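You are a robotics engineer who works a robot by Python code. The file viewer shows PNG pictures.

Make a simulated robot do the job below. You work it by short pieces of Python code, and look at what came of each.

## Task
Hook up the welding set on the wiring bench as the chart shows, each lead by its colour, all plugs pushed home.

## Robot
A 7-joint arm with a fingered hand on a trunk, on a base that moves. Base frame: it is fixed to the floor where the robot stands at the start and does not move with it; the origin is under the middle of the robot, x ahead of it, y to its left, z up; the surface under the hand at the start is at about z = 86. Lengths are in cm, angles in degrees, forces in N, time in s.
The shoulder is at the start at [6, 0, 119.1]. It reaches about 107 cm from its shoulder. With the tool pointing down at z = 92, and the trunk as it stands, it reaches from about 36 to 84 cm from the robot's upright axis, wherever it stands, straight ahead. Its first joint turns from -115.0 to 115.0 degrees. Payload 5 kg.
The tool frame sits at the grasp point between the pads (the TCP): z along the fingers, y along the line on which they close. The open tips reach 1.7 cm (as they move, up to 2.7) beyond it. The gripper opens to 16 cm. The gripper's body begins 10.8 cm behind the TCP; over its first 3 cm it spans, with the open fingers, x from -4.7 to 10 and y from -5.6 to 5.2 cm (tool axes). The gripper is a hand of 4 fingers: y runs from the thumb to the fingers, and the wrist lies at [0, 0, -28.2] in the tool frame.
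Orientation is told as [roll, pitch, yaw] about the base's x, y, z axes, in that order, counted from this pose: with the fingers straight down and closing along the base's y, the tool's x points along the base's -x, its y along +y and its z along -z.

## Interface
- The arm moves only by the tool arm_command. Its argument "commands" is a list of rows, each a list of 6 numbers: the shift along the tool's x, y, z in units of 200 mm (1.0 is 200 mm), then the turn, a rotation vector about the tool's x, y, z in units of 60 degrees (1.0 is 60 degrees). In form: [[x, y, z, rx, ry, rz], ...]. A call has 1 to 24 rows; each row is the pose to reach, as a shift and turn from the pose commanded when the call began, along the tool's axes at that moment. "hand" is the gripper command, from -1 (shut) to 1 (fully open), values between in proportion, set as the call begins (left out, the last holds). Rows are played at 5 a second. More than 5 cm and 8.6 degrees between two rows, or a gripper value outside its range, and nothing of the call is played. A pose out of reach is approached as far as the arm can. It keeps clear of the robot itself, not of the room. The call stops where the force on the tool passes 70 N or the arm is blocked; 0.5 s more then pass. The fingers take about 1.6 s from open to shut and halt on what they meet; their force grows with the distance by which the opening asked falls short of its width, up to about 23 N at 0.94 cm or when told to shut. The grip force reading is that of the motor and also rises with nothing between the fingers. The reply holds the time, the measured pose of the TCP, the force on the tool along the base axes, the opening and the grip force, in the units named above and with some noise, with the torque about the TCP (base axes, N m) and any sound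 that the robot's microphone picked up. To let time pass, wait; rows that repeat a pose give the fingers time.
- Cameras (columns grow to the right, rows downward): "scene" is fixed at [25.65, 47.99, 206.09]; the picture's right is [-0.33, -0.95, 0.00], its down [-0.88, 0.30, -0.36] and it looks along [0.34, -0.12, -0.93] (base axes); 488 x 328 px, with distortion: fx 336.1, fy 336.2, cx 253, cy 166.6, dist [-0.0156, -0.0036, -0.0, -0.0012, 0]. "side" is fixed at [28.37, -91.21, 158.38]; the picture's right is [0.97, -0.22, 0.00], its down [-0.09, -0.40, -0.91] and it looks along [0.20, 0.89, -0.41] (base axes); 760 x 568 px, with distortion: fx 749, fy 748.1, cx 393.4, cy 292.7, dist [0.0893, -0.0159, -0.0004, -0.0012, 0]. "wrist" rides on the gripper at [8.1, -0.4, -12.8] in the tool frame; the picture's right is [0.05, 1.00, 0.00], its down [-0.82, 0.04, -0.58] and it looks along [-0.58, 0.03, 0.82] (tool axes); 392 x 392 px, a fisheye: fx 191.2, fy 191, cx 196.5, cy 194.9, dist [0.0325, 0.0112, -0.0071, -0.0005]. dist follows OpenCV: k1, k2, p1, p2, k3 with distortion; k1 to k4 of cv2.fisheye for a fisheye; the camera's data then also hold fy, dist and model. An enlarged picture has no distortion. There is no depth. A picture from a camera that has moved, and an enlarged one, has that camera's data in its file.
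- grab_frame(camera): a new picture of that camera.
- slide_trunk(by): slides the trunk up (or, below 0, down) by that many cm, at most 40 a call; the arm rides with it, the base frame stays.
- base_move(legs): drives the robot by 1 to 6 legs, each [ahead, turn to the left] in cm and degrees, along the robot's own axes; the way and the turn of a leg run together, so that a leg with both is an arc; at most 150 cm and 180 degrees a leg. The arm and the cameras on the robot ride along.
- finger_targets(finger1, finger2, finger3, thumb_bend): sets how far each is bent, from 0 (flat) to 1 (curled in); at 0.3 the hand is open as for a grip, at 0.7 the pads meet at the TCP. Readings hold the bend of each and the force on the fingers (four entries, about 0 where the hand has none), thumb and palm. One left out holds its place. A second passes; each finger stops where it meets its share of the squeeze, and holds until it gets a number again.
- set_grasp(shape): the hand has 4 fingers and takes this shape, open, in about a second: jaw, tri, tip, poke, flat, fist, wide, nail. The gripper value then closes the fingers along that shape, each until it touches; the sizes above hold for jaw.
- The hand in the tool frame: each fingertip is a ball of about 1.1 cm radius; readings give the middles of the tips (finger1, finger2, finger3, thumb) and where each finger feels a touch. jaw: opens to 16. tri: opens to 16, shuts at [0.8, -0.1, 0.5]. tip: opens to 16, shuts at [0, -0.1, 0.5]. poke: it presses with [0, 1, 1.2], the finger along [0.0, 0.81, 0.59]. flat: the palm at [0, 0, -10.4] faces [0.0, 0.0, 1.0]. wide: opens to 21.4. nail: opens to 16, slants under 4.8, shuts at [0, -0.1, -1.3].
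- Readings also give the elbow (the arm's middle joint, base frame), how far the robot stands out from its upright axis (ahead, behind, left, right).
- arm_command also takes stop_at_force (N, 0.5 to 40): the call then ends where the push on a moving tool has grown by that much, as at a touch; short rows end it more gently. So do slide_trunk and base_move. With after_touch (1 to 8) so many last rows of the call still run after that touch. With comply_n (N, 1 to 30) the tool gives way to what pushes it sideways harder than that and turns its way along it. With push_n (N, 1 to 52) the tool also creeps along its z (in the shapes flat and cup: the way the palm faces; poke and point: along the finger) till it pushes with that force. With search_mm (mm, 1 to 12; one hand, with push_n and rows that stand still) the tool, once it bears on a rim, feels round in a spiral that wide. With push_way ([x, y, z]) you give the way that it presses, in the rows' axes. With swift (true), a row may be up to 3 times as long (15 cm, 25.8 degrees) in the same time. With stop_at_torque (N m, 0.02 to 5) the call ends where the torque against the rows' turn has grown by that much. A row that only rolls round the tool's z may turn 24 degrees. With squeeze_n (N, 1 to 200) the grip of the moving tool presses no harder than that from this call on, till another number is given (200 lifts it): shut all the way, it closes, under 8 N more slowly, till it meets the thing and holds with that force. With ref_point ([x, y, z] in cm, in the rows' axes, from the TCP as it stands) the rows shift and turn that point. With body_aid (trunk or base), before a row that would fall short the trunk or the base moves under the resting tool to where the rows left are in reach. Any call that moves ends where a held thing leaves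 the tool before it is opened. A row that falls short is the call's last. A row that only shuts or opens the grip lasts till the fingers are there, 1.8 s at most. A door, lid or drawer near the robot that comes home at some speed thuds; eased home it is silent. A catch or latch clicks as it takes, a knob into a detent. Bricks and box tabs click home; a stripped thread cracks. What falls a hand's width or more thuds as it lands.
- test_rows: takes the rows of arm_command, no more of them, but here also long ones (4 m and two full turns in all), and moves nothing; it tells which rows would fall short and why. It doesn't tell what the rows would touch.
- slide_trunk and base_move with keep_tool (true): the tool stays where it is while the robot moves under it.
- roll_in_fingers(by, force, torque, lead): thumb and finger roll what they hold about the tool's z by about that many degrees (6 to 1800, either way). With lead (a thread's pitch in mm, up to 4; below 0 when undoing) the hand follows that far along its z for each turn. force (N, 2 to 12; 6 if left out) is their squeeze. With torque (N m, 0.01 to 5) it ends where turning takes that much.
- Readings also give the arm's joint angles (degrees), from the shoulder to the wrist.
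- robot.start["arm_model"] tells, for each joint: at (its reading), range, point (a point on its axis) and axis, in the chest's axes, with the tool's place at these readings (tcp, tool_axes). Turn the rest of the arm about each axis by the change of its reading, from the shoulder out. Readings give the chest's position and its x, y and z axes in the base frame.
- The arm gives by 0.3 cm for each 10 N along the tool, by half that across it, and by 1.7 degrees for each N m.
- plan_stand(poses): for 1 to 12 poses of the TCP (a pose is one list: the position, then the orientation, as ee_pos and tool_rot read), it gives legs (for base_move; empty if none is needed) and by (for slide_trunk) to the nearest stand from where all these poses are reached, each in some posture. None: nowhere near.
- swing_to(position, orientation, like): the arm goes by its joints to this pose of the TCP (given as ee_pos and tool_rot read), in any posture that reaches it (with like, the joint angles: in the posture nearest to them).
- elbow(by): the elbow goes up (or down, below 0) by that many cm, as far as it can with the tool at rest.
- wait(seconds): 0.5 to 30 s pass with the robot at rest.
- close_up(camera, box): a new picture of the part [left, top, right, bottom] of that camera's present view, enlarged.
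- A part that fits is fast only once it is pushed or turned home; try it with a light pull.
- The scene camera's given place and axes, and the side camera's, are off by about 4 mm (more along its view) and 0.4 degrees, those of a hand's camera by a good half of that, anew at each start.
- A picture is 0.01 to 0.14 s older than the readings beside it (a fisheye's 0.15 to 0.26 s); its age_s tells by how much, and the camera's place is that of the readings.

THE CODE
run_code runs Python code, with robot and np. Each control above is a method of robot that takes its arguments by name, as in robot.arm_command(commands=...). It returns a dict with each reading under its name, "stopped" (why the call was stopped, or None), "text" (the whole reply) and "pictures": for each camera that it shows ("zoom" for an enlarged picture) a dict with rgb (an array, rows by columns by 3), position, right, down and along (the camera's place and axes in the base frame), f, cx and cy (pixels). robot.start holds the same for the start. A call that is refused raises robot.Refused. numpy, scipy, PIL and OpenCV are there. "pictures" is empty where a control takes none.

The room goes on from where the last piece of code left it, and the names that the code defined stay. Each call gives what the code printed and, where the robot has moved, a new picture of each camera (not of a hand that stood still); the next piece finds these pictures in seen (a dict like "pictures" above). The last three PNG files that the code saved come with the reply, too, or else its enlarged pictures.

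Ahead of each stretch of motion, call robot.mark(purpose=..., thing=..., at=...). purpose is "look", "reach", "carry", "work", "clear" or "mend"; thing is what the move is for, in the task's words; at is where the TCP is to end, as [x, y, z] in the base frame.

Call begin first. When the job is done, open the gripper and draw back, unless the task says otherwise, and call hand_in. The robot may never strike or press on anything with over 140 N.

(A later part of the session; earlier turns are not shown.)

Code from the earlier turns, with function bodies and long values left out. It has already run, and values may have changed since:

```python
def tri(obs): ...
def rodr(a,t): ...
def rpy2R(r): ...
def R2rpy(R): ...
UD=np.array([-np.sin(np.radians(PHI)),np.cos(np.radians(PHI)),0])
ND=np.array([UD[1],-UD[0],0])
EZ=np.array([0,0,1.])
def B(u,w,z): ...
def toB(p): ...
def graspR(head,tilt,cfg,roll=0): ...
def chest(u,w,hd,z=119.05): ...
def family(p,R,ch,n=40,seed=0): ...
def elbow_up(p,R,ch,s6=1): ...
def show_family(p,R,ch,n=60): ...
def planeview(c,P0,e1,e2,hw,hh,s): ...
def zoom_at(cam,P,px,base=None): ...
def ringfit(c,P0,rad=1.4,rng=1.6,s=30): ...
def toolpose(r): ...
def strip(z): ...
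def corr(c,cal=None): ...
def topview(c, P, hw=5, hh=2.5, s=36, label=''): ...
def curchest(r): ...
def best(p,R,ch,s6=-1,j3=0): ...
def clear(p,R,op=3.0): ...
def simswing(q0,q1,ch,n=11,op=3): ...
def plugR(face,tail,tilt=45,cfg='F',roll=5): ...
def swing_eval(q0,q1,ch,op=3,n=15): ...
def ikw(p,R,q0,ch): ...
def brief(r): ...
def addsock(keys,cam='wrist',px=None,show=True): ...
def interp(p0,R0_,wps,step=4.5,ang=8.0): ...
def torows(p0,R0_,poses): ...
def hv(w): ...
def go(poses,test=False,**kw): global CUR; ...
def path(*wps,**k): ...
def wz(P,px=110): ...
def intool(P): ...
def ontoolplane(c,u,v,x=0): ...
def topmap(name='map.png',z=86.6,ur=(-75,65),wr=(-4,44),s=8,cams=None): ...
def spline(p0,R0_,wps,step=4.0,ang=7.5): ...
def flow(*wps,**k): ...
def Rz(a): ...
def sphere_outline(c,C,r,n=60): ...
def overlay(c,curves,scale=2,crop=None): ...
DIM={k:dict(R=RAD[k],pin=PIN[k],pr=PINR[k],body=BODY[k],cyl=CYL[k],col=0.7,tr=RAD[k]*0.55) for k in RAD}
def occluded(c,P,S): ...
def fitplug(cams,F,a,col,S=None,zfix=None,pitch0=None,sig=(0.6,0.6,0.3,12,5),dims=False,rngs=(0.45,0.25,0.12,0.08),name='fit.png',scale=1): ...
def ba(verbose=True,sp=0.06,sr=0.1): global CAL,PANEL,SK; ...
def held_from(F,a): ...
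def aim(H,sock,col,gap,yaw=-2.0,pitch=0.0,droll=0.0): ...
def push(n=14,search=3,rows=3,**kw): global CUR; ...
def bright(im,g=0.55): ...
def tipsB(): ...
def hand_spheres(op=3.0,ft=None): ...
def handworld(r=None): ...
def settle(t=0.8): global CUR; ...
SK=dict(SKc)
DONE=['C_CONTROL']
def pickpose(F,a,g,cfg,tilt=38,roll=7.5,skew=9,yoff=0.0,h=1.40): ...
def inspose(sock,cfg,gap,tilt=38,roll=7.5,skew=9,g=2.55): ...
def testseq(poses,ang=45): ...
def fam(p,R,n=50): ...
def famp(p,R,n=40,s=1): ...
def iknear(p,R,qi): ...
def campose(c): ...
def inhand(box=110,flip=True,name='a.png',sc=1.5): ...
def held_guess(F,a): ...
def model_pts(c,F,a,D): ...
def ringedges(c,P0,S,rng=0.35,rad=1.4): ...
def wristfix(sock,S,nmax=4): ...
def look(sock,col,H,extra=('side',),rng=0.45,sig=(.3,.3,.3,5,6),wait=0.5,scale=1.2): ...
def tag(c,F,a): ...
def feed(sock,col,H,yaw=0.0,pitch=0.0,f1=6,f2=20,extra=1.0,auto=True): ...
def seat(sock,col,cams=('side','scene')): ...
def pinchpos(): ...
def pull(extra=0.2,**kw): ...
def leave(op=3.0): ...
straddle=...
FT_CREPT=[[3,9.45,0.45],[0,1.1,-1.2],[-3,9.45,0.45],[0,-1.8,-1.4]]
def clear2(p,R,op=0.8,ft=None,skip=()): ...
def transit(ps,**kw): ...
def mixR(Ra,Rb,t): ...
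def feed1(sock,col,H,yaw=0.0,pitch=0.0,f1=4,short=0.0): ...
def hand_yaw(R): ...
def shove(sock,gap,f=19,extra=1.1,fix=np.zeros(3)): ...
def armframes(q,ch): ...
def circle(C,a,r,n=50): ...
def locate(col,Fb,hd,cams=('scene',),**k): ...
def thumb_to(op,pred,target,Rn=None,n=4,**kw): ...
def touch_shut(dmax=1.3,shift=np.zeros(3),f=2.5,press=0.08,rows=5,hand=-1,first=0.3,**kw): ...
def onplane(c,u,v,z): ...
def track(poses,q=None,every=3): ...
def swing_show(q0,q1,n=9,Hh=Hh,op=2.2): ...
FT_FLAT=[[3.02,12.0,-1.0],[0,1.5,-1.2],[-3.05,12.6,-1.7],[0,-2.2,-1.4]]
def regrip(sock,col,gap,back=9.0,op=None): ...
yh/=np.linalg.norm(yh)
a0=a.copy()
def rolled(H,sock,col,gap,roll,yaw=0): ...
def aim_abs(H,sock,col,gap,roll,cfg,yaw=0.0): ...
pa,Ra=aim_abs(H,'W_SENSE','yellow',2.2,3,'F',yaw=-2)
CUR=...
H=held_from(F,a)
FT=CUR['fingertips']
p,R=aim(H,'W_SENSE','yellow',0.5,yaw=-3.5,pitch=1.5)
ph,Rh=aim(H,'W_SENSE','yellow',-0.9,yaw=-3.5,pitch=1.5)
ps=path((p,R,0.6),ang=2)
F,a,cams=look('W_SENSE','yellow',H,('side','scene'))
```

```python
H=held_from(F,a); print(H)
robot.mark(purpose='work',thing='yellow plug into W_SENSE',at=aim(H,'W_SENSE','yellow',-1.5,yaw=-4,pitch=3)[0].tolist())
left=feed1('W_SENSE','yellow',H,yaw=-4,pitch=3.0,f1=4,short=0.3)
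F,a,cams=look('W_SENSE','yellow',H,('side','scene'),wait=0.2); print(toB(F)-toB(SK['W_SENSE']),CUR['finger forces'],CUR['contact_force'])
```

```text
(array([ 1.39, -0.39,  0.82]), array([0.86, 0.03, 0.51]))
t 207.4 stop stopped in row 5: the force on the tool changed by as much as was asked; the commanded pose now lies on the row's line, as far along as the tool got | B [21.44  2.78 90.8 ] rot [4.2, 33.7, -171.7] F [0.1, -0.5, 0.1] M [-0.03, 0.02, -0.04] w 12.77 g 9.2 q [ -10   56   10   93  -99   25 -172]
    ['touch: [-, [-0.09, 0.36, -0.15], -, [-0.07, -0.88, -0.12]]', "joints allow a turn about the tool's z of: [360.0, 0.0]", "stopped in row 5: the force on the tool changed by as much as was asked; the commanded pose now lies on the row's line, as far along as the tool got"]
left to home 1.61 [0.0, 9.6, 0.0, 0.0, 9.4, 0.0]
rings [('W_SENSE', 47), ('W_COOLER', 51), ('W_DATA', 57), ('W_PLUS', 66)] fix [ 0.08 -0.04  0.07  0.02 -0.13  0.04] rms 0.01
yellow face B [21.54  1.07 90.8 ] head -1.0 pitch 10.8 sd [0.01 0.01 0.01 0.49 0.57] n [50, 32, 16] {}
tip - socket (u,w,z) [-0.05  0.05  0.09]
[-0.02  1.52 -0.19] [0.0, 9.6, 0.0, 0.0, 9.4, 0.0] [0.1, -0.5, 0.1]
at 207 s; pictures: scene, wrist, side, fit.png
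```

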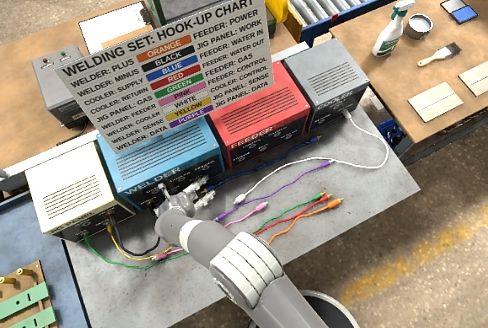

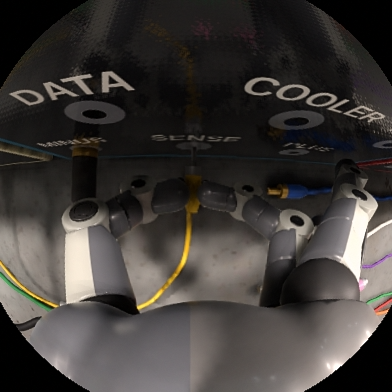

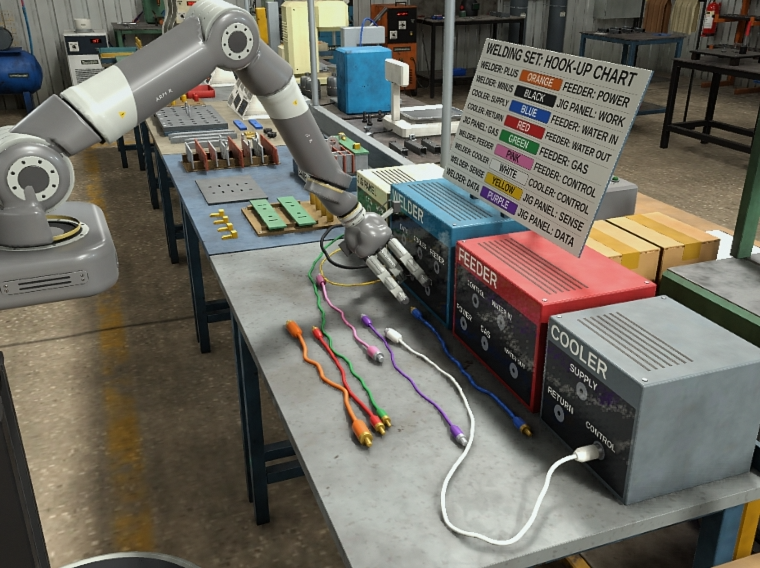

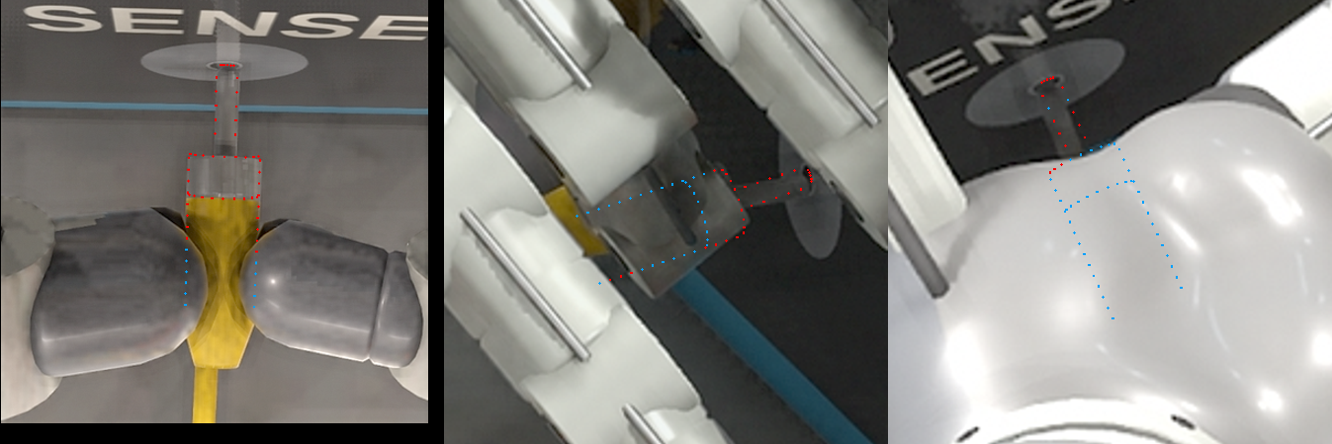

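```python
p,R=toolpose(CUR); d=UD*0.05-EZ*0.11
ps=[(p-ND*0.08+d*0.6,R),(p-ND*0.05+d,R),(p+d,R)]+interp(p+d,R,[(p+d+ND*1.25,R,0.2)])
print(go(ps,test=True)[:60])
go(ps,stop_at_force=4); print(toB(CUR['ee_pos'])-toB(p))
F,a,cams=look('W_SENSE','yellow',H,('side','scene'),wait=0.2); print(toB(F)-toB(SK['W_SENSE']),CUR['finger forces'],CUR['contact_force'])
```

```text
every row is in reach
fingertips at the last pose, as now be
t 209.7 stop stopped in row 9: the force on the tool changed by as much as was asked; the commanded pose now lies on the row's line, as far along as the tool got | B [21.46  2.06 90.79] rot [4.1, 33.7, -171.9] F [-0.9, -1.1, 0.7] M [-0.02, -0.02, -0.05] w 12.75 g 9.0 q [ -17   56    1   92  -90   19 -173]
    ['touch: [-, [0.01, 0.49, -0.23], -, [-0.34, -0.76, -0.36]]', "joints allow a turn about the tool's z of: [360.0, 0.0]", "stopped in row 9: the force on the tool changed by as much as was asked; the commanded pose now lies on the row's line, as far along as the tool got"]
[ 0.12 -0.67  0.1 ]
rings [('W_SENSE', 64), ('W_COOLER', 54), ('W_DATA', 52)] fix [-0.11  0.06 -0.02 -0.01 -0.   -0.06] rms 0.013
yellow face B [21.66  0.7  90.86] head -4.4 pitch 6.4 sd [0.01 0.01 0.01 0.46 0.66] n [48, 30, 13] {}
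tip - socket (u,w,z) [-0.01 -0.34  0.03]
[ 0.11  1.14 -0.14] [0.0, 9.6, 0.0, 0.0, 8.4, 0.0] [-0.9, -1.1, 0.7]
at 210 s; pictures: scene, wrist, side, fit.png
```

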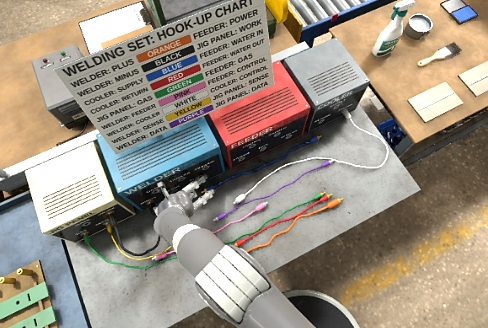

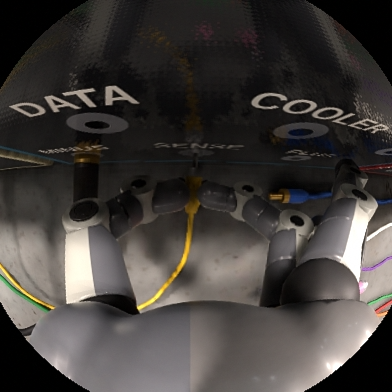

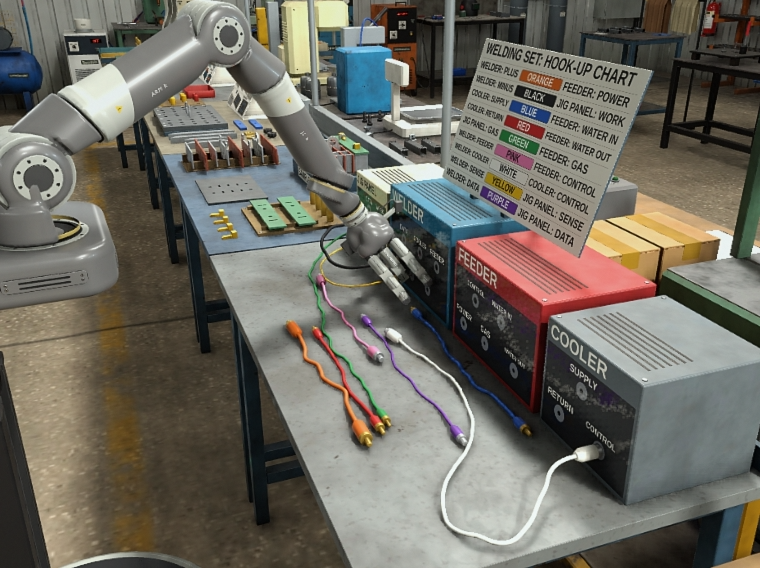

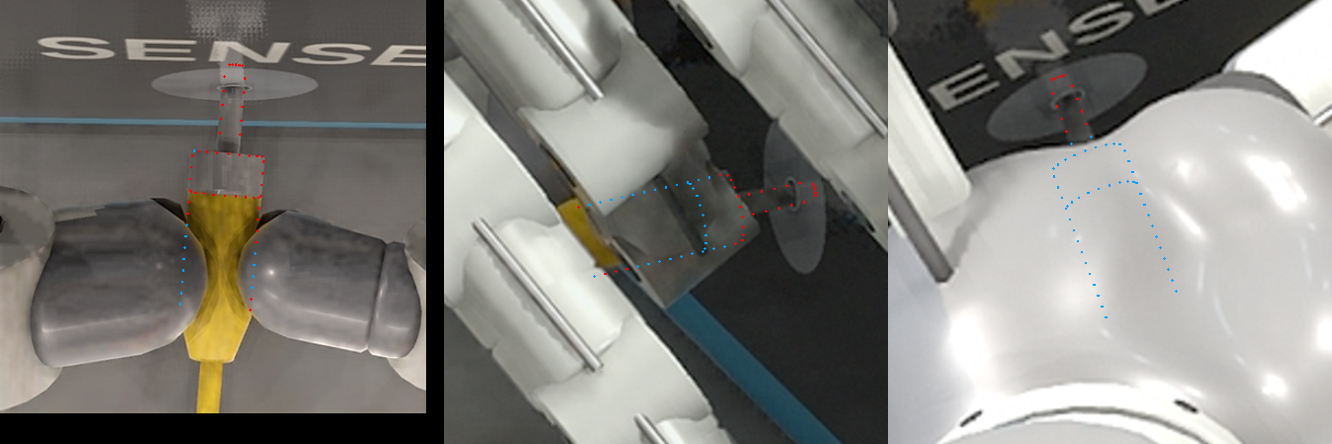

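```python
p,R=toolpose(CUR); pv=np.array([-0.15,-0.35,-0.2]); c=p+R@pv
Rn=Rz(-3.5)@rodr(-UD,np.radians(5))@R; print('tilt',np.degrees(np.arccos(-Rn[2,2])),hand_yaw(Rn))
d=-UD*0.17+EZ*0.2
P=lambda cc,RR:(cc-RR@pv,RR)
ps=[P(c+d*0.5,R),P(c+d+ND*0.05,mixR(R,Rn,0.2))]+[P(c+d+ND*s,mixR(R,Rn,t)) for s,t in ((0.15,0.5),(0.3,0.8),(0.45,1),(0.6,1),(0.75,1))]
print(go(ps,test=True)[:60],clear2(*ps[-1],0.3,CUR['fingertips']))
go(ps,stop_at_force=4); print(toB(CUR['ee_pos'])-toB(p))
p,R=toolpose(CUR); H=(R.T@(SK['W_SENSE']-ND*0.7-p),R.T@ND)
F,a,cams=look('W_SENSE','yellow',H,('side','scene'),wait=0.2); print(toB(F)-toB(SK['W_SENSE']),CUR['finger forces'],CUR['contact_force'])
```

```text
tilt 38.9585695939519 6.21551441190269
every row is in reach
fingertips at the last pose, as now be {'table': 3.57, 'panel': 0.48, 'plug': (1.9, 'W_MINUS'), 'cord': (2.7, 'W_MINUS')}
t 211.9 stop stopped in row 7: the force on the tool changed by as much as was asked; the commanded pose now lies on the row's line, as far along as the tool got | B [21.16  1.47 91.19] rot [4.0, 38.8, -175.1] F [1.2, 0.6, -0.8] M [-0.01, 0.02, 0.05] w 12.75 g 8.4 q [ -21   57   -3   93 -106   21 -151]
    ['touch: [-, [-0.23, 0.45, -0.34], -, [-0.16, -0.98, -0.18]]', "joints allow a turn about the tool's z of: [360.0, -100.0]", "stopped in row 7: the force on the tool changed by as much as was asked; the commanded pose now lies on the row's line, as far along as the tool got"]
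[-0.23 -0.62  0.59]
rings [('W_COOLER', 45)] fix [0.03 0.01 0.34 0.11 0.   0.57] rms 0.014
yellow face B [21.51  0.25 91.06] head 1.1 pitch -0.2 sd [0.01 0.01 0.02 0.46 0.52] n [30, 22, 32] {}
tip - socket (u,w,z) [-0.02 -0.8   0.06]
[-0.05  0.7   0.06] [0.0, 8.0, 0.0, 0.0, 8.7, 0.0] [1.2, 0.6, -0.8]
at 212 s; pictures: scene, wrist, side, fit.png
```

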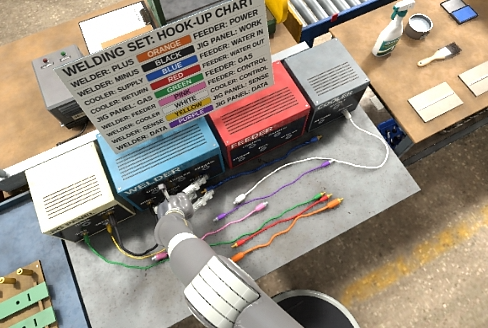

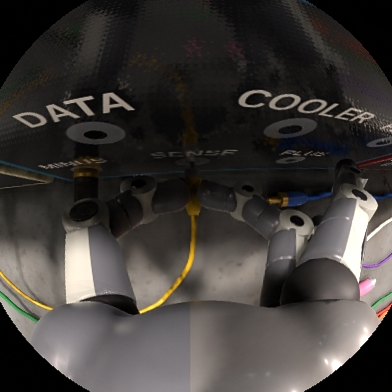

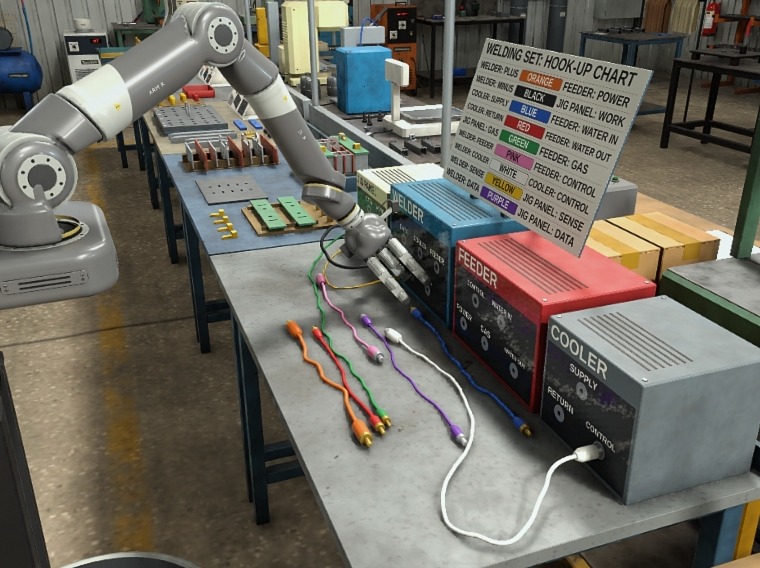

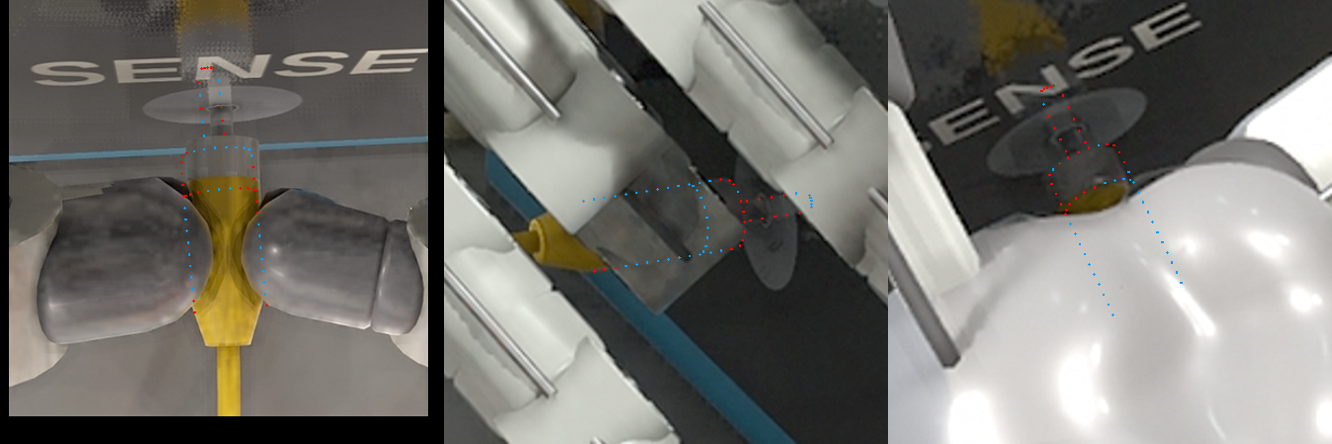

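```python
regrip('W_SENSE','yellow',0.6,back=9)
zw=inhand(flip=False)
```

```text
home clearance {'table': 1.15, 'panel': -0.02, 'plug': (1.3, 'W_MINUS'), 'cord': (1.9, 'W_MINUS')} 9.0
t 214.5 stop None | B [20.96  2.6  89.86] rot [3.9, 38.7, -178.1] F [0.1, 0.7, 0.1] M [0.0, 0.0, 0.01] w 2.26 g 0.1 q [ -22   58   -3   94 -106   23 -148]
    ["joints allow a turn about the tool's z of: [360.0, -110.0]"]
pinch - axis [-0.04  3.83 -0.25]
at 214 s; pictures: scene, wrist, side, a.png
```

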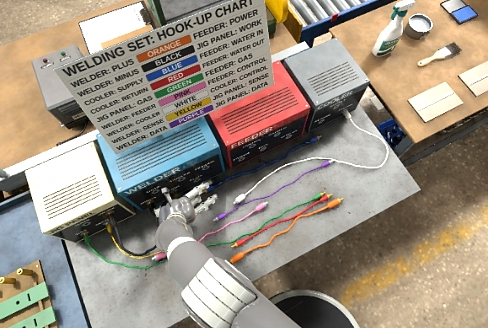

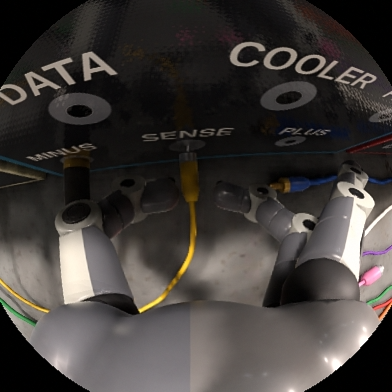

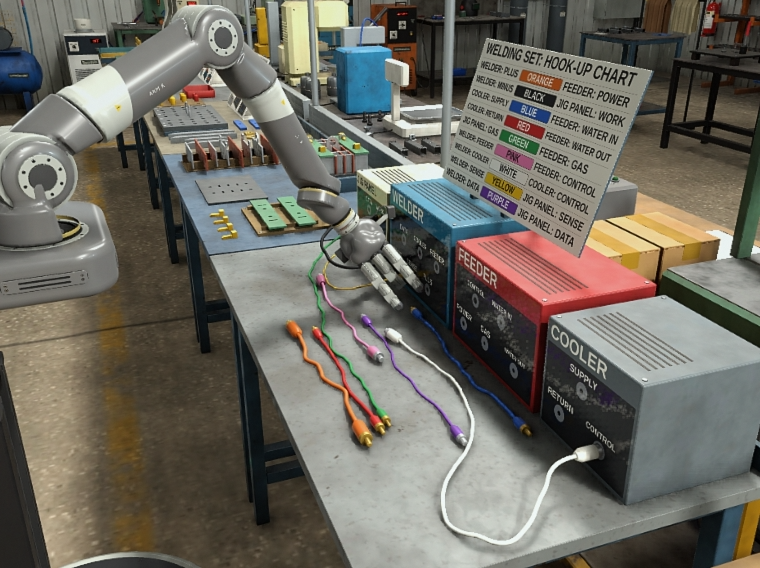

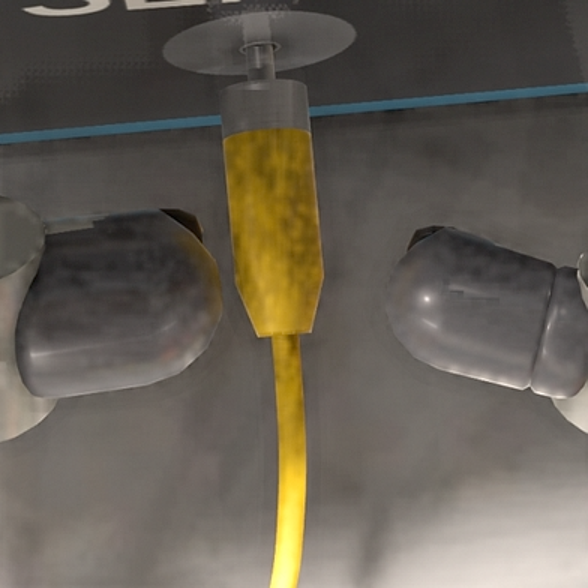

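```python
s=shove('W_SENSE',0.58,f=19,extra=1.0,fix=UD*0.14+EZ*0.18); print(s)
settle(0.1); seat('W_SENSE','yellow',('wrist','scene'))
```

```text
t 217.8 stop stopped in row 12: the force on the tool changed by as much as was asked; the commanded pose now lies on the row's line, as far along as the tool got | B [21.22  2.   90.05] rot [3.9, 38.7, -178.0] F [-5.3, -0.2, 0.7] M [0.01, -0.01, 0.11] w 0.48 g 23.7 q [ -22   58   -3   92 -103   22 -151]
    ['touch: [-, [0.15, 0.37, -0.98], -, [0.56, -0.79, -0.7]]', "joints allow a turn about the tool's z of: [360.0, -110.0]", 'heard: snap', "stopped in row 12: the force on the tool changed by as much as was asked; the commanded pose now lies on the row's line, as far along as the tool got"]
went [ 0.31 -0.62  0.33] [0.1, 22.4, 0.0, 0.1, 21.8, 0.1] [0.24, 0.74, 0.25, 0.59]
True
at 218 s; pictures: scene, wrist, side, seat.png
```

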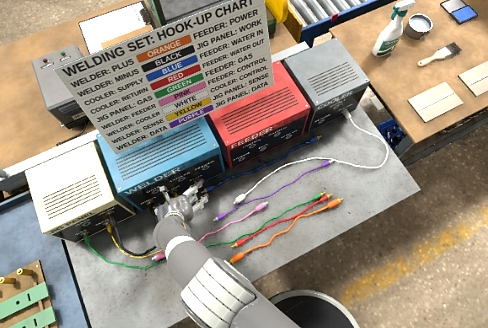

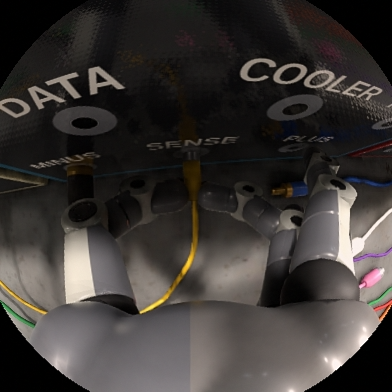

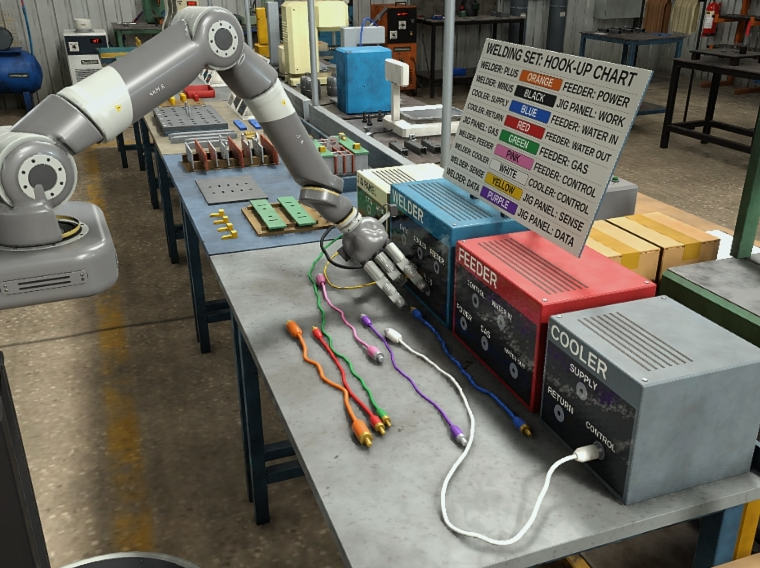

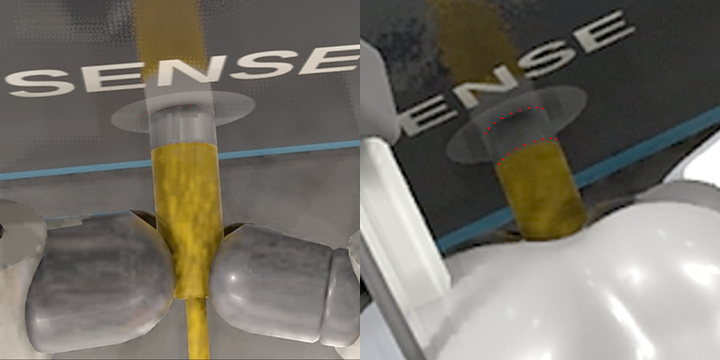

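```python
robot.mark(purpose='work',thing='light pull on yellow plug',at=(toolpose(CUR)[0]-ND*0.5).tolist())
pull(0.3); DONE.append('W_SENSE')
def sidemap(name='map2.png',ur=(-50,45),wr=(-2,42),s=12,z=86.5):
    cams=[corr(zoom_at('side',B(u,w,z),190)) for u,w in ((35,10),(35,30),(10,10),(10,30),(-12,10),(-12,30),(-35,8),(-35,30),(-35,19))]
    topmap(name,z=z,ur=ur,wr=wr,s=s,cams=cams)
sidemap(); topmap(ur=(-50,45),wr=(-2,42),s=12)
```

```text
t 218.8 stop None | B [21.21  2.15 90.01] rot [4.0, 38.7, -178.0] F [4.8, 2.9, -0.6] M [-0.05, 0.08, 0.1] w 0.18 g 23.3 q [ -22   58   -4   93 -104   22 -150]
    ['mean force: [4.56, 3.28, 0.18]', 'touch: [-, [0.23, 0.24, -0.94], -, [0.55, -0.86, -0.58]]', "joints allow a turn about the tool's z of: [360.0, -110.0]"]
pull: went [0.08 0.17 0.11] [0.1, 18.3, 0.0, 0.1, 22.0, 0.1] [0.27, 0.75, 0.27, 0.59]
at 219 s; pictures: scene, wrist, side, map2.png, map.png
```

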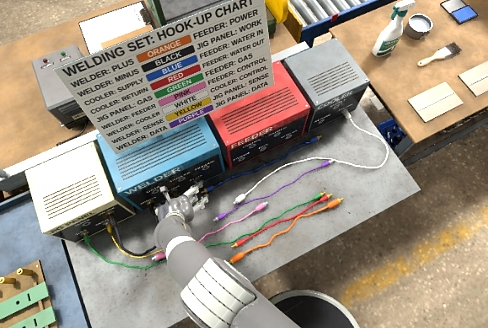

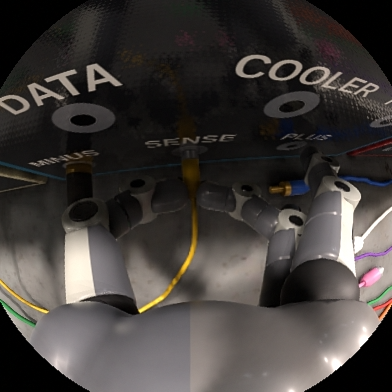

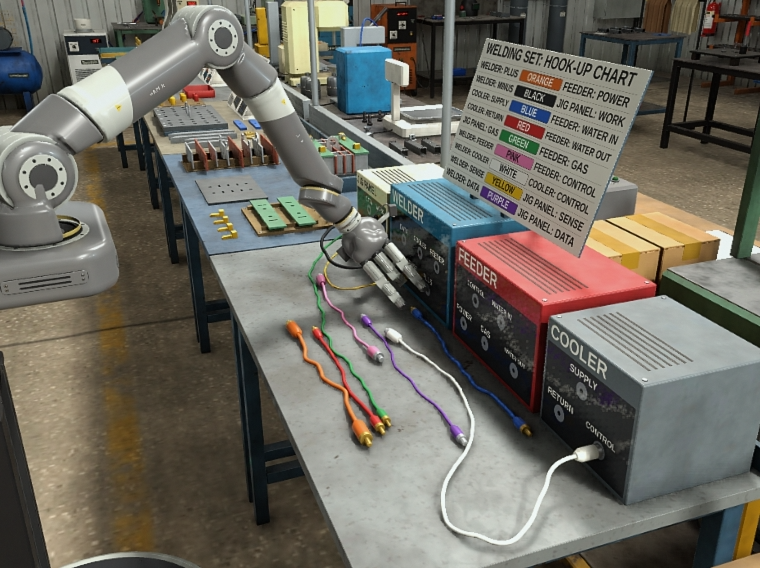

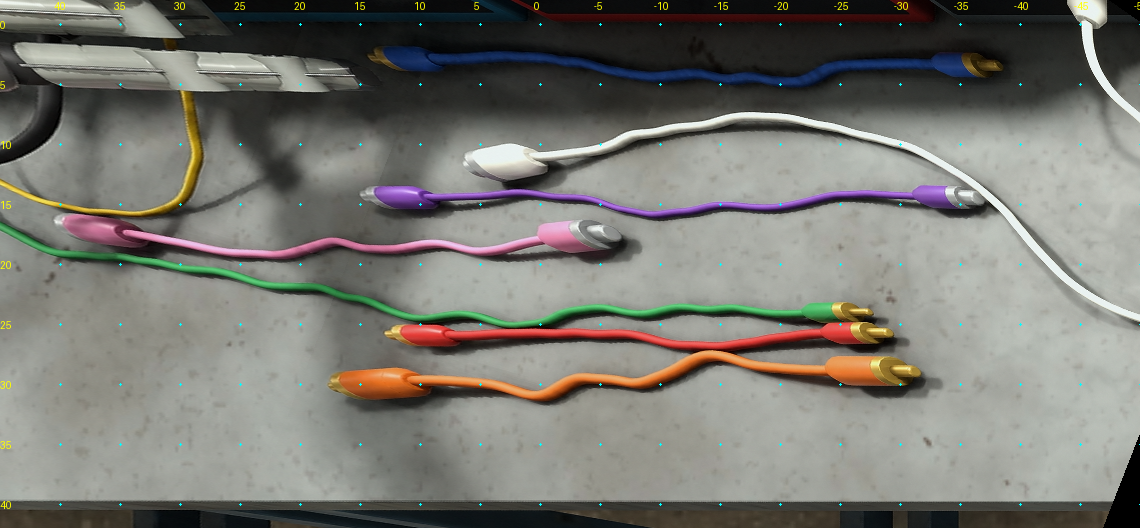

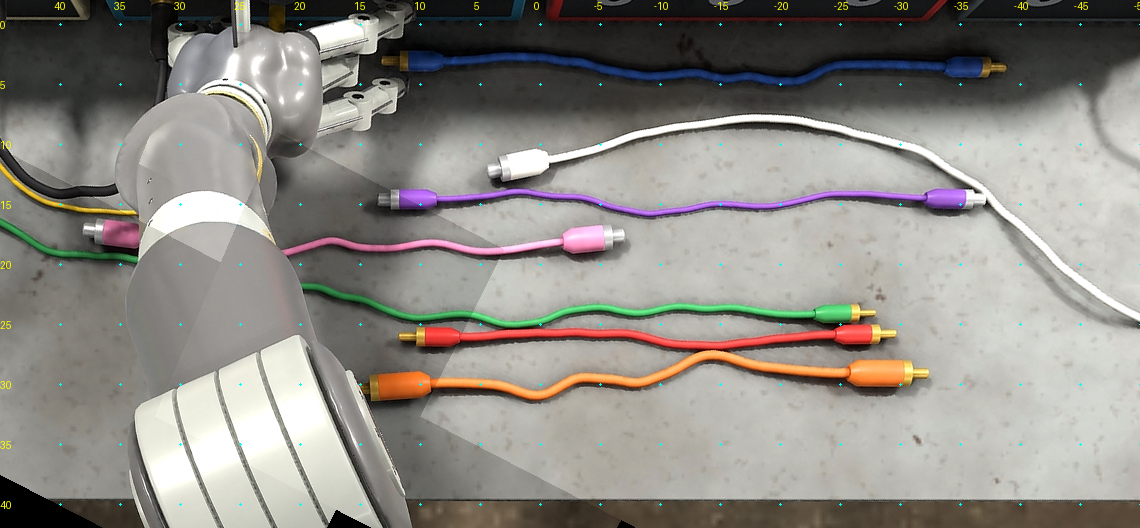

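```python
F,a=locate('purple',(12.4,14.5),90,cams=('scene','side'))
ch=curchest(CUR); print(ch[0])
pp,Rp=pickpose(F,a,2.5,'R',tilt=37,roll=10,skew=11); print(toB(pp),clear2(pp,Rp,2.8),toB(pp+Rp@np.array([3,12.25,-1.25])))
hov=pp+EZ*1.3
hold,wp=leave(); p,R=toolpose(CUR)
wps=[wp[0],(p-ND*5+EZ*6-UD*1.5,mixR(R,Rp,0.1)),(B(13,14.5,94),mixR(R,Rp,0.75)),(hov+EZ*2,Rp),(hov,Rp)]
ps=flow(*wps); print(len(ps),go(ps,test=True)[:50]); 
for q in ps[::2]: print(toB(q[0]),clear2(*q,2.8))
q=track(ps,every=4)
for rl in (5,15,25):
    pi,Ri=inspose('J_DATA','R',0,tilt=37,roll=rl,skew=2,g=2.5); print(rl,clear2(pi-ND*0.4,Ri,1,FT_FLAT),clear2(pi-ND*0.8,Ri,1,FT_CREPT))
    print(testseq(wps+[(pp+EZ*8,Rp),(pi-ND*6,Ri),(pi,Ri)],ang=30))
track(interp(hov,Rp,[(pp+EZ*8,Rp),(pi-ND*6,Ri),(pi,Ri)],step=2,ang=4),q=q,every=8)
```

```text
purple face B [12.45 14.65 86.82] head 90.2 pitch -0.1 sd [0.01 0.01 0.01 0.31 0.4 ] n [61, 61] {}
[ -6.87  33.52 127.04]
[10.66 15.19 86.76] {'table': -0.07, 'panel': 2.2, 'plug': (9, ''), 'cord': (9, '')} [ 5.21 26.56 88.09]
16 every row is in reach
fingertips at the last pose,
[21.17  4.36 93.12] {'table': 5.71, 'panel': 3.7, 'plug': (2.5, 'W_SENSE'), 'cord': (1.9, 'W_SENSE')}
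[19.13  8.01 96.  ] {'table': 8.14, 'panel': 6.3, 'plug': (6.4, 'W_SENSE'), 'cord': (5.1, 'W_SENSE')}
[17.56 10.21 95.83] {'table': 7.93, 'panel': 6.54, 'plug': (7.1, 'W_SENSE'), 'cord': (5.8, 'W_SENSE')}
[16.15 11.98 95.49] {'table': 7.97, 'panel': 6.05, 'plug': (7.5, 'W_SENSE'), 'cord': (6.0, 'W_SENSE')}
[14.84 13.31 94.97] {'table': 7.73, 'panel': 5.91, 'plug': (8.0, 'W_SENSE'), 'cord': (6.3, 'W_SENSE')}
[13.54 14.24 94.31] {'table': 7.09, 'panel': 6.26, 'plug': (8.6, 'W_SENSE'), 'cord': (6.8, 'W_SENSE')}
[12.07 14.82 93.33] {'table': 6.52, 'panel': 5.79, 'plug': (9, ''), 'cord': (7.9, 'W_SENSE')}
[10.73 15.17 90.93] {'table': 4.27, 'panel': 4.54, 'plug': (9, ''), 'cord': (9, '')}
0 [21.17  4.36 93.12] [ -23   52   -3   98 -101   23 -152] 0.0
4 [17.56 10.21 95.83] [  21   40   39  104  -84   35 -167] 16.66
8 [14.84 13.31 94.97] [  32   59   53  105  -83   48 -167] 5.96
12 [12.07 14.82 93.33] [  41   70   58  102  -83   55 -167] 10.77
15 [10.66 15.19 88.06] [  53   83   71   99  -83   65 -167] 10.21
5 {'table': 10.48, 'panel': 1.25, 'plug': (0.8, 'J_WORK'), 'cord': (1.7, 'J_WORK')} {'table': 9.12, 'panel': -0.93, 'plug': (0.9, 'J_WORK'), 'cord': (1.6, 'J_WORK')}
('every row is in reach\n', 13)
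15 {'table': 10.58, 'panel': 0.88, 'plug': (-0.0, 'J_WORK'), 'cord': (0.6, 'J_WORK')} {'table': 10.58, 'panel': -0.95, 'plug': (0.2, 'J_WORK'), 'cord': (0.6, 'J_WORK')}
('would fall short: row 12, 13 (row 12: joint 5, 7 at its end (1 is at the shoulder); short by 1.2 cm and 45.0 degrees; another posture of the arm reaches the last pose; with body_aid the robot looks for a place from which the rows are in reach)\n', 13)
25 {'table': 9.88, 'panel': 0.42, 'plug': (-0.8, 'J_WORK'), 'cord': (-0.7, 'J_WORK')} {'table': 9.88, 'panel': -0.97, 'plug': (-0.5, 'J_WORK'), 'cord': (-0.7, 'J_WORK')}
('would fall short: row 12, 13 (row 12: joint 5, 7 at its end (1 is at the shoulder); short by 1.3 cm and 48.0 degrees; another posture of the arm reaches the last pose; with body_aid the robot looks for a place from which the rows are in reach)\n', 13)
0 [10.66 15.19 89.73] [  53   83   71   99  -83   65 -167] 9.79
8 [18.79 13.6  95.35] [  50  102   89   87  -88   79 -158] 0.0
16 [31.79 11.06 96.31] [  43  105   89   98 -110   57  -95] 0.0
24 [44.79  8.51 97.26] [  23  106   91   96 -149   65  -35] 0.0
31 [51.29  1.24 97.74] [   5  104   97   73 -155   69  -25] 0.0
at 219 s; pictures: scene, wrist, side, fit.png
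```

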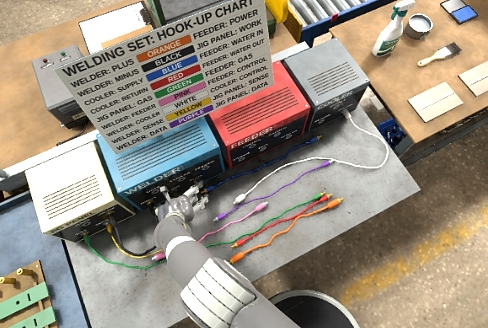

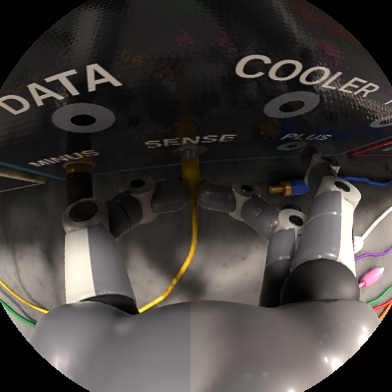

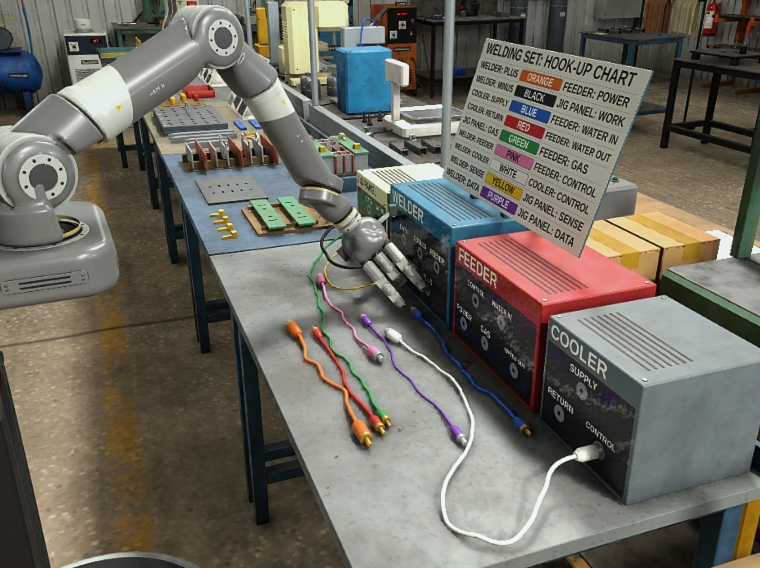

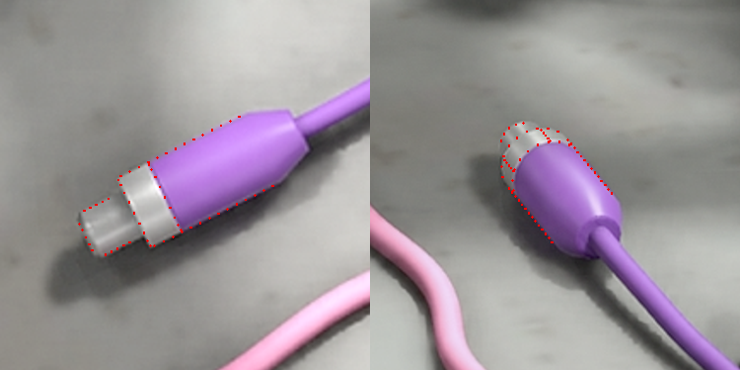

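```python
pi,Ri=inspose('J_DATA','R',0,tilt=37,roll=5,skew=2,g=2.5)
fam(hov,Rp); fam(pi,Ri)
p1=p-ND*5+EZ*6; q1=track(interp(p,R,[(p1,R)],step=2),every=9)
for hz in (3,6):
  for qi in ([-20,60,-10,85,-100,-70,0],[-40,60,-30,85,-70,-60,-20]):
    q2,e=iknear(hov+EZ*hz,Rp,np.array(qi,float)); print(hz,np.round(q2),e); swing_show(q1,q2,n=7,op=2.8)
```

```text
[-80, 74, 51, 149, 68] [-34, 74, 36, 97, 100] [0, 74, 13, 78, 121] [7, 74, 8, 75, 125] [45, 74, -35, 72, 152]
   [-25, 74, -94, -91, -21] [-7, 74, -115, -81, -18] [16, 74, -141, -73, -8] [64, 74, 164, -79, 27] [75, 74, 152, -87, 37]
   [-73, 61, 65, 46, -91] [-35, 61, 12, 28, -61] [-18, 61, -19, 28, -41] [10, 61, -65, 36, -20] [85, 61, -149, 80, -34]
   [-66, 61, -101, -42, 114] [-32, 61, -160, -28, 137] [-4, 61, 152, -31, 167] [-1, 61, 147, -32, 170] [51, 61, 100, -59, -168]
0 [21.21  3.4  91.51] [ -23   55   -4   96 -105   23 -149] 0.0
3 [21.21  7.15 96.01] [ -25   47   -3  105 -106   24 -148] 0.0
3 [   0.   65.  -16.   76. -106.  -87.  -18.] 0.0
0.0 [21.21  7.15 96.01] head 0 pitch 1 roll 3 {'table': 8.65, 'panel': 6.58, 'plug': (5.9, 'W_MINUS'), 'cord': (4.9, 'W_SENSE')}
0.17 [22.13  5.13 93.37] head -7 pitch -4 roll -13 {'table': 3.02, 'panel': 3.73, 'plug': (3.1, 'W_SENSE'), 'cord': (1.9, 'W_SENSE')}
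0.33 [22.21  4.53 91.52] head -13 pitch -15 roll -24 {'table': -0.29, 'panel': 1.84, 'plug': (1.7, 'W_SENSE'), 'cord': (-0.0, 'W_SENSE')}
0.5 [21.24  5.34 90.4 ] head -18 pitch -30 roll -27 {'table': -1.34, 'panel': 1.26, 'plug': (0.4, 'W_SENSE'), 'cord': (0.1, 'W_SENSE')}
0.67 [19.05  7.51 89.97] head -23 pitch -46 roll -21 {'table': -1.35, 'panel': 1.14, 'plug': (0.8, 'W_SENSE'), 'cord': (0.8, 'W_SENSE')}
0.83 [15.54 10.88 90.19] head -36 pitch -63 roll -7 {'table': 1.01, 'panel': 2.53, 'plug': (4.6, 'W_SENSE'), 'cord': (4.0, 'W_SENSE')}
1.0 [10.66 15.19 91.06] head -81 pitch -74 roll 10 {'table': 4.23, 'panel': 4.03, 'plug': (9, ''), 'cord': (9, '')}
3 [-10.  69. -33.  76. -87. -98. -20.] 0.0
0.0 [21.21  7.15 96.01] head 0 pitch 1 roll 3 {'table': 8.65, 'panel': 6.58, 'plug': (5.9, 'W_MINUS'), 'cord': (4.9, 'W_SENSE')}
0.17 [21.23  5.37 92.66] head -8 pitch -5 roll -13 {'table': 2.44, 'panel': 3.84, 'plug': (2.6, 'W_SENSE'), 'cord': (1.6, 'W_SENSE')}
0.33 [20.78  4.81 90.46] head -15 pitch -16 roll -24 {'table': -1.14, 'panel': 2.07, 'plug': (0.3, 'W_SENSE'), 'cord': (0.2, 'W_SENSE')}
0.5 [19.7   5.53 89.32] head -20 pitch -31 roll -26 {'table': -2.26, 'panel': 1.17, 'plug': (-0.2, 'W_SENSE'), 'cord': (-0.5, 'W_SENSE')}
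0.67 [17.78  7.58 89.13] head -26 pitch -47 roll -20 {'table': -2.04, 'panel': 1.06, 'plug': (1.0, 'W_SENSE'), 'cord': (1.2, 'W_SENSE')}
0.83 [14.83 10.87 89.73] head -38 pitch -64 roll -7 {'table': 0.64, 'panel': 2.5, 'plug': (5.2, 'W_SENSE'), 'cord': (4.7, 'W_SENSE')}
1.0 [10.66 15.19 91.06] head -81 pitch -74 roll 10 {'table': 4.23, 'panel': 4.03, 'plug': (9, ''), 'cord': (9, '')}
6 [  -0.   62.  -16.   77. -106.  -89.  -16.] 0.0
0.0 [21.21  7.15 96.01] head 0 pitch 1 roll 3 {'table': 8.65, 'panel': 6.58, 'plug': (5.9, 'W_MINUS'), 'cord': (4.9, 'W_SENSE')}
0.17 [22.28  5.11 93.85] head -7 pitch -4 roll -14 {'table': 3.42, 'panel': 3.73, 'plug': (3.4, 'W_SENSE'), 'cord': (2.3, 'W_SENSE')}
0.33 [22.47  4.51 92.52] head -13 pitch -15 roll -25 {'table': 0.6, 'panel': 1.88, 'plug': (1.9, 'W_SENSE'), 'cord': (0.8, 'W_SENSE')}
0.5 [21.55  5.34 91.94] head -17 pitch -30 roll -28 {'table': 0.05, 'panel': 1.29, 'plug': (1.6, 'W_SENSE'), 'cord': (0.7, 'W_SENSE')}
0.67 [19.34  7.53 92.03] head -22 pitch -46 roll -21 {'table': 0.59, 'panel': 1.17, 'plug': (2.6, 'W_SENSE'), 'cord': (2.2, 'W_SENSE')}
0.83 [15.73 10.9  92.74] head -35 pitch -63 roll -7 {'table': 3.5, 'panel': 2.55, 'plug': (5.4, 'W_SENSE'), 'cord': (5.0, 'W_SENSE')}
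1.0 [10.66 15.19 94.06] head -81 pitch -74 roll 10 {'table': 7.23, 'panel': 5.53, 'plug': (9, ''), 'cord': (9, '')}
6 [-10.  66. -33.  77. -88. -99. -18.] 0.0
0.0 [21.21  7.15 96.01] head 0 pitch 1 roll 3 {'table': 8.65, 'panel': 6.58, 'plug': (5.9, 'W_MINUS'), 'cord': (4.9, 'W_SENSE')}
0.17 [21.37  5.34 93.15] head -8 pitch -5 roll -13 {'table': 2.86, 'panel': 3.83, 'plug': (3.1, 'W_SENSE'), 'cord': (1.9, 'W_SENSE')}
0.33 [21.04  4.78 91.45] head -15 pitch -16 roll -24 {'table': -0.25, 'panel': 2.09, 'plug': (1.1, 'W_SENSE'), 'cord': (0.8, 'W_SENSE')}
0.5 [20.01  5.52 90.84] head -20 pitch -31 roll -27 {'table': -0.87, 'panel': 1.2, 'plug': (1.0, 'W_SENSE'), 'cord': (0.6, 'W_SENSE')}
0.67 [18.07  7.59 91.16] head -25 pitch -47 roll -20 {'table': -0.11, 'panel': 1.1, 'plug': (2.3, 'W_SENSE'), 'cord': (2.3, 'W_SENSE')}
0.83 [15.01 10.89 92.26] head -37 pitch -64 roll -7 {'table': 3.12, 'panel': 2.52, 'plug': (5.7, 'W_SENSE'), 'cord': (5.4, 'W_SENSE')}
1.0 [10.66 15.19 94.06] head -81 pitch -74 roll 10 {'table': 7.23, 'panel': 5.53, 'plug': (9, ''), 'cord': (9, '')}
at 219 s; pictures: none, as the robot has not moved
```

```python
p1=p-ND*8.5+EZ*9.5-UD*1; q1=track(interp(p,R,[(p1,R)],step=2),every=9)
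p2=hov+EZ*6.5; q2,e=iknear(p2,Rp,np.array([-10,60,-12,80,-106,-85,-16.])); swing_show(q1,q2,n=7,op=2.8)
robot.mark(purpose='clear',thing='yellow plug in W_SENSE',at=p1.tolist())
go(hold+flow(wp[0],(p1,R),step=3),hand=hv(2.8))
robot.mark(purpose='reach',thing='purple plug',at=hov.tolist())
CUR=robot.swing_to(position=p2.tolist(),orientation=list(map(float,R2rpy(Rp))),like=q2.tolist()); brief(CUR)
go(path((hov,Rp,2.5))); settle(0.3)
F,a=locate('purple',(12.45,14.65),90,cams=('side','wrist')); straddle(F,a,'purple'); print(tipsB())
```

```text
0 [21.07  3.36 91.37] [ -23   55   -4   96 -106   23 -149] 0.0
6 [20.21 10.65 99.51] [ -25   40   -3  113 -107   25 -147] 0.0
0.0 [20.21 10.65 99.51] head 0 pitch 1 roll 3 {'table': 12.15, 'panel': 10.08, 'plug': (9, ''), 'cord': (9.0, 'W_SENSE')}
0.17 [21.73  8.03 96.89] head -7 pitch -5 roll -14 {'table': 6.47, 'panel': 6.61, 'plug': (7.6, 'W_SENSE'), 'cord': (5.9, 'W_SENSE')}
0.33 [22.24  6.77 95.12] head -13 pitch -16 roll -25 {'table': 3.23, 'panel': 4.26, 'plug': (5.3, 'W_SENSE'), 'cord': (3.7, 'W_SENSE')}
0.5 [21.51  6.93 94.09] head -18 pitch -30 roll -28 {'table': 2.21, 'panel': 2.8, 'plug': (4.2, 'W_SENSE'), 'cord': (3.0, 'W_SENSE')}
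0.67 [19.4   8.49 93.69] head -23 pitch -47 roll -21 {'table': 2.28, 'panel': 2.09, 'plug': (4.4, 'W_SENSE'), 'cord': (3.7, 'W_SENSE')}
0.83 [15.8  11.32 93.85] head -35 pitch -64 roll -7 {'table': 4.63, 'panel': 2.96, 'plug': (6.2, 'W_SENSE'), 'cord': (5.7, 'W_SENSE')}
1.0 [10.66 15.19 94.56] head -81 pitch -74 roll 10 {'table': 7.73, 'panel': 5.53, 'plug': (9, ''), 'cord': (9, '')}
t 221.9 stop None | B [20.09 10.81 99.58] rot [3.9, 38.8, -178.3] F [0.9, 0.1, 0.9] M [-0.04, 0.03, 0.0] w 2.83 g 0.1 q [ -26   39   -4  113 -107   25 -146]
    ["joints allow a turn about the tool's z of: [360.0, -110.0]"]
t 226.0 stop None | B [10.61 15.21 94.58] rot [12.7, -36.4, 101.8] F [-0.1, -0.3, -1.0] M [0.02, 0.01, 0.02] w 2.83 g 0.0 q [   0   61  -15   77 -107  -89  -16]
t 226.9 stop None | B [10.75 15.29 88.11] rot [12.3, -36.3, 102.3] F [0.9, -0.1, -0.9] M [0.01, 0.04, 0.02] w 2.83 g 0.1 q [   0   68  -15   74 -106  -85  -20]
    ["joints allow a turn about the tool's z of: [190.0, -170.0]"]
purple face B [13.06 14.31 86.3 ] head 84.5 pitch -9.3 sd [0.01 0.04 0.02 0.31 0.35] n [53, 34] {}
[[ 5.15 26.63 89.26]
 [ 9.62 17.42 89.29]
 [ 9.87 27.13 93.05]
 [10.55 12.37 88.5 ]]
at 227 s; pictures: scene, wrist, side, fit.png, a.png
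```

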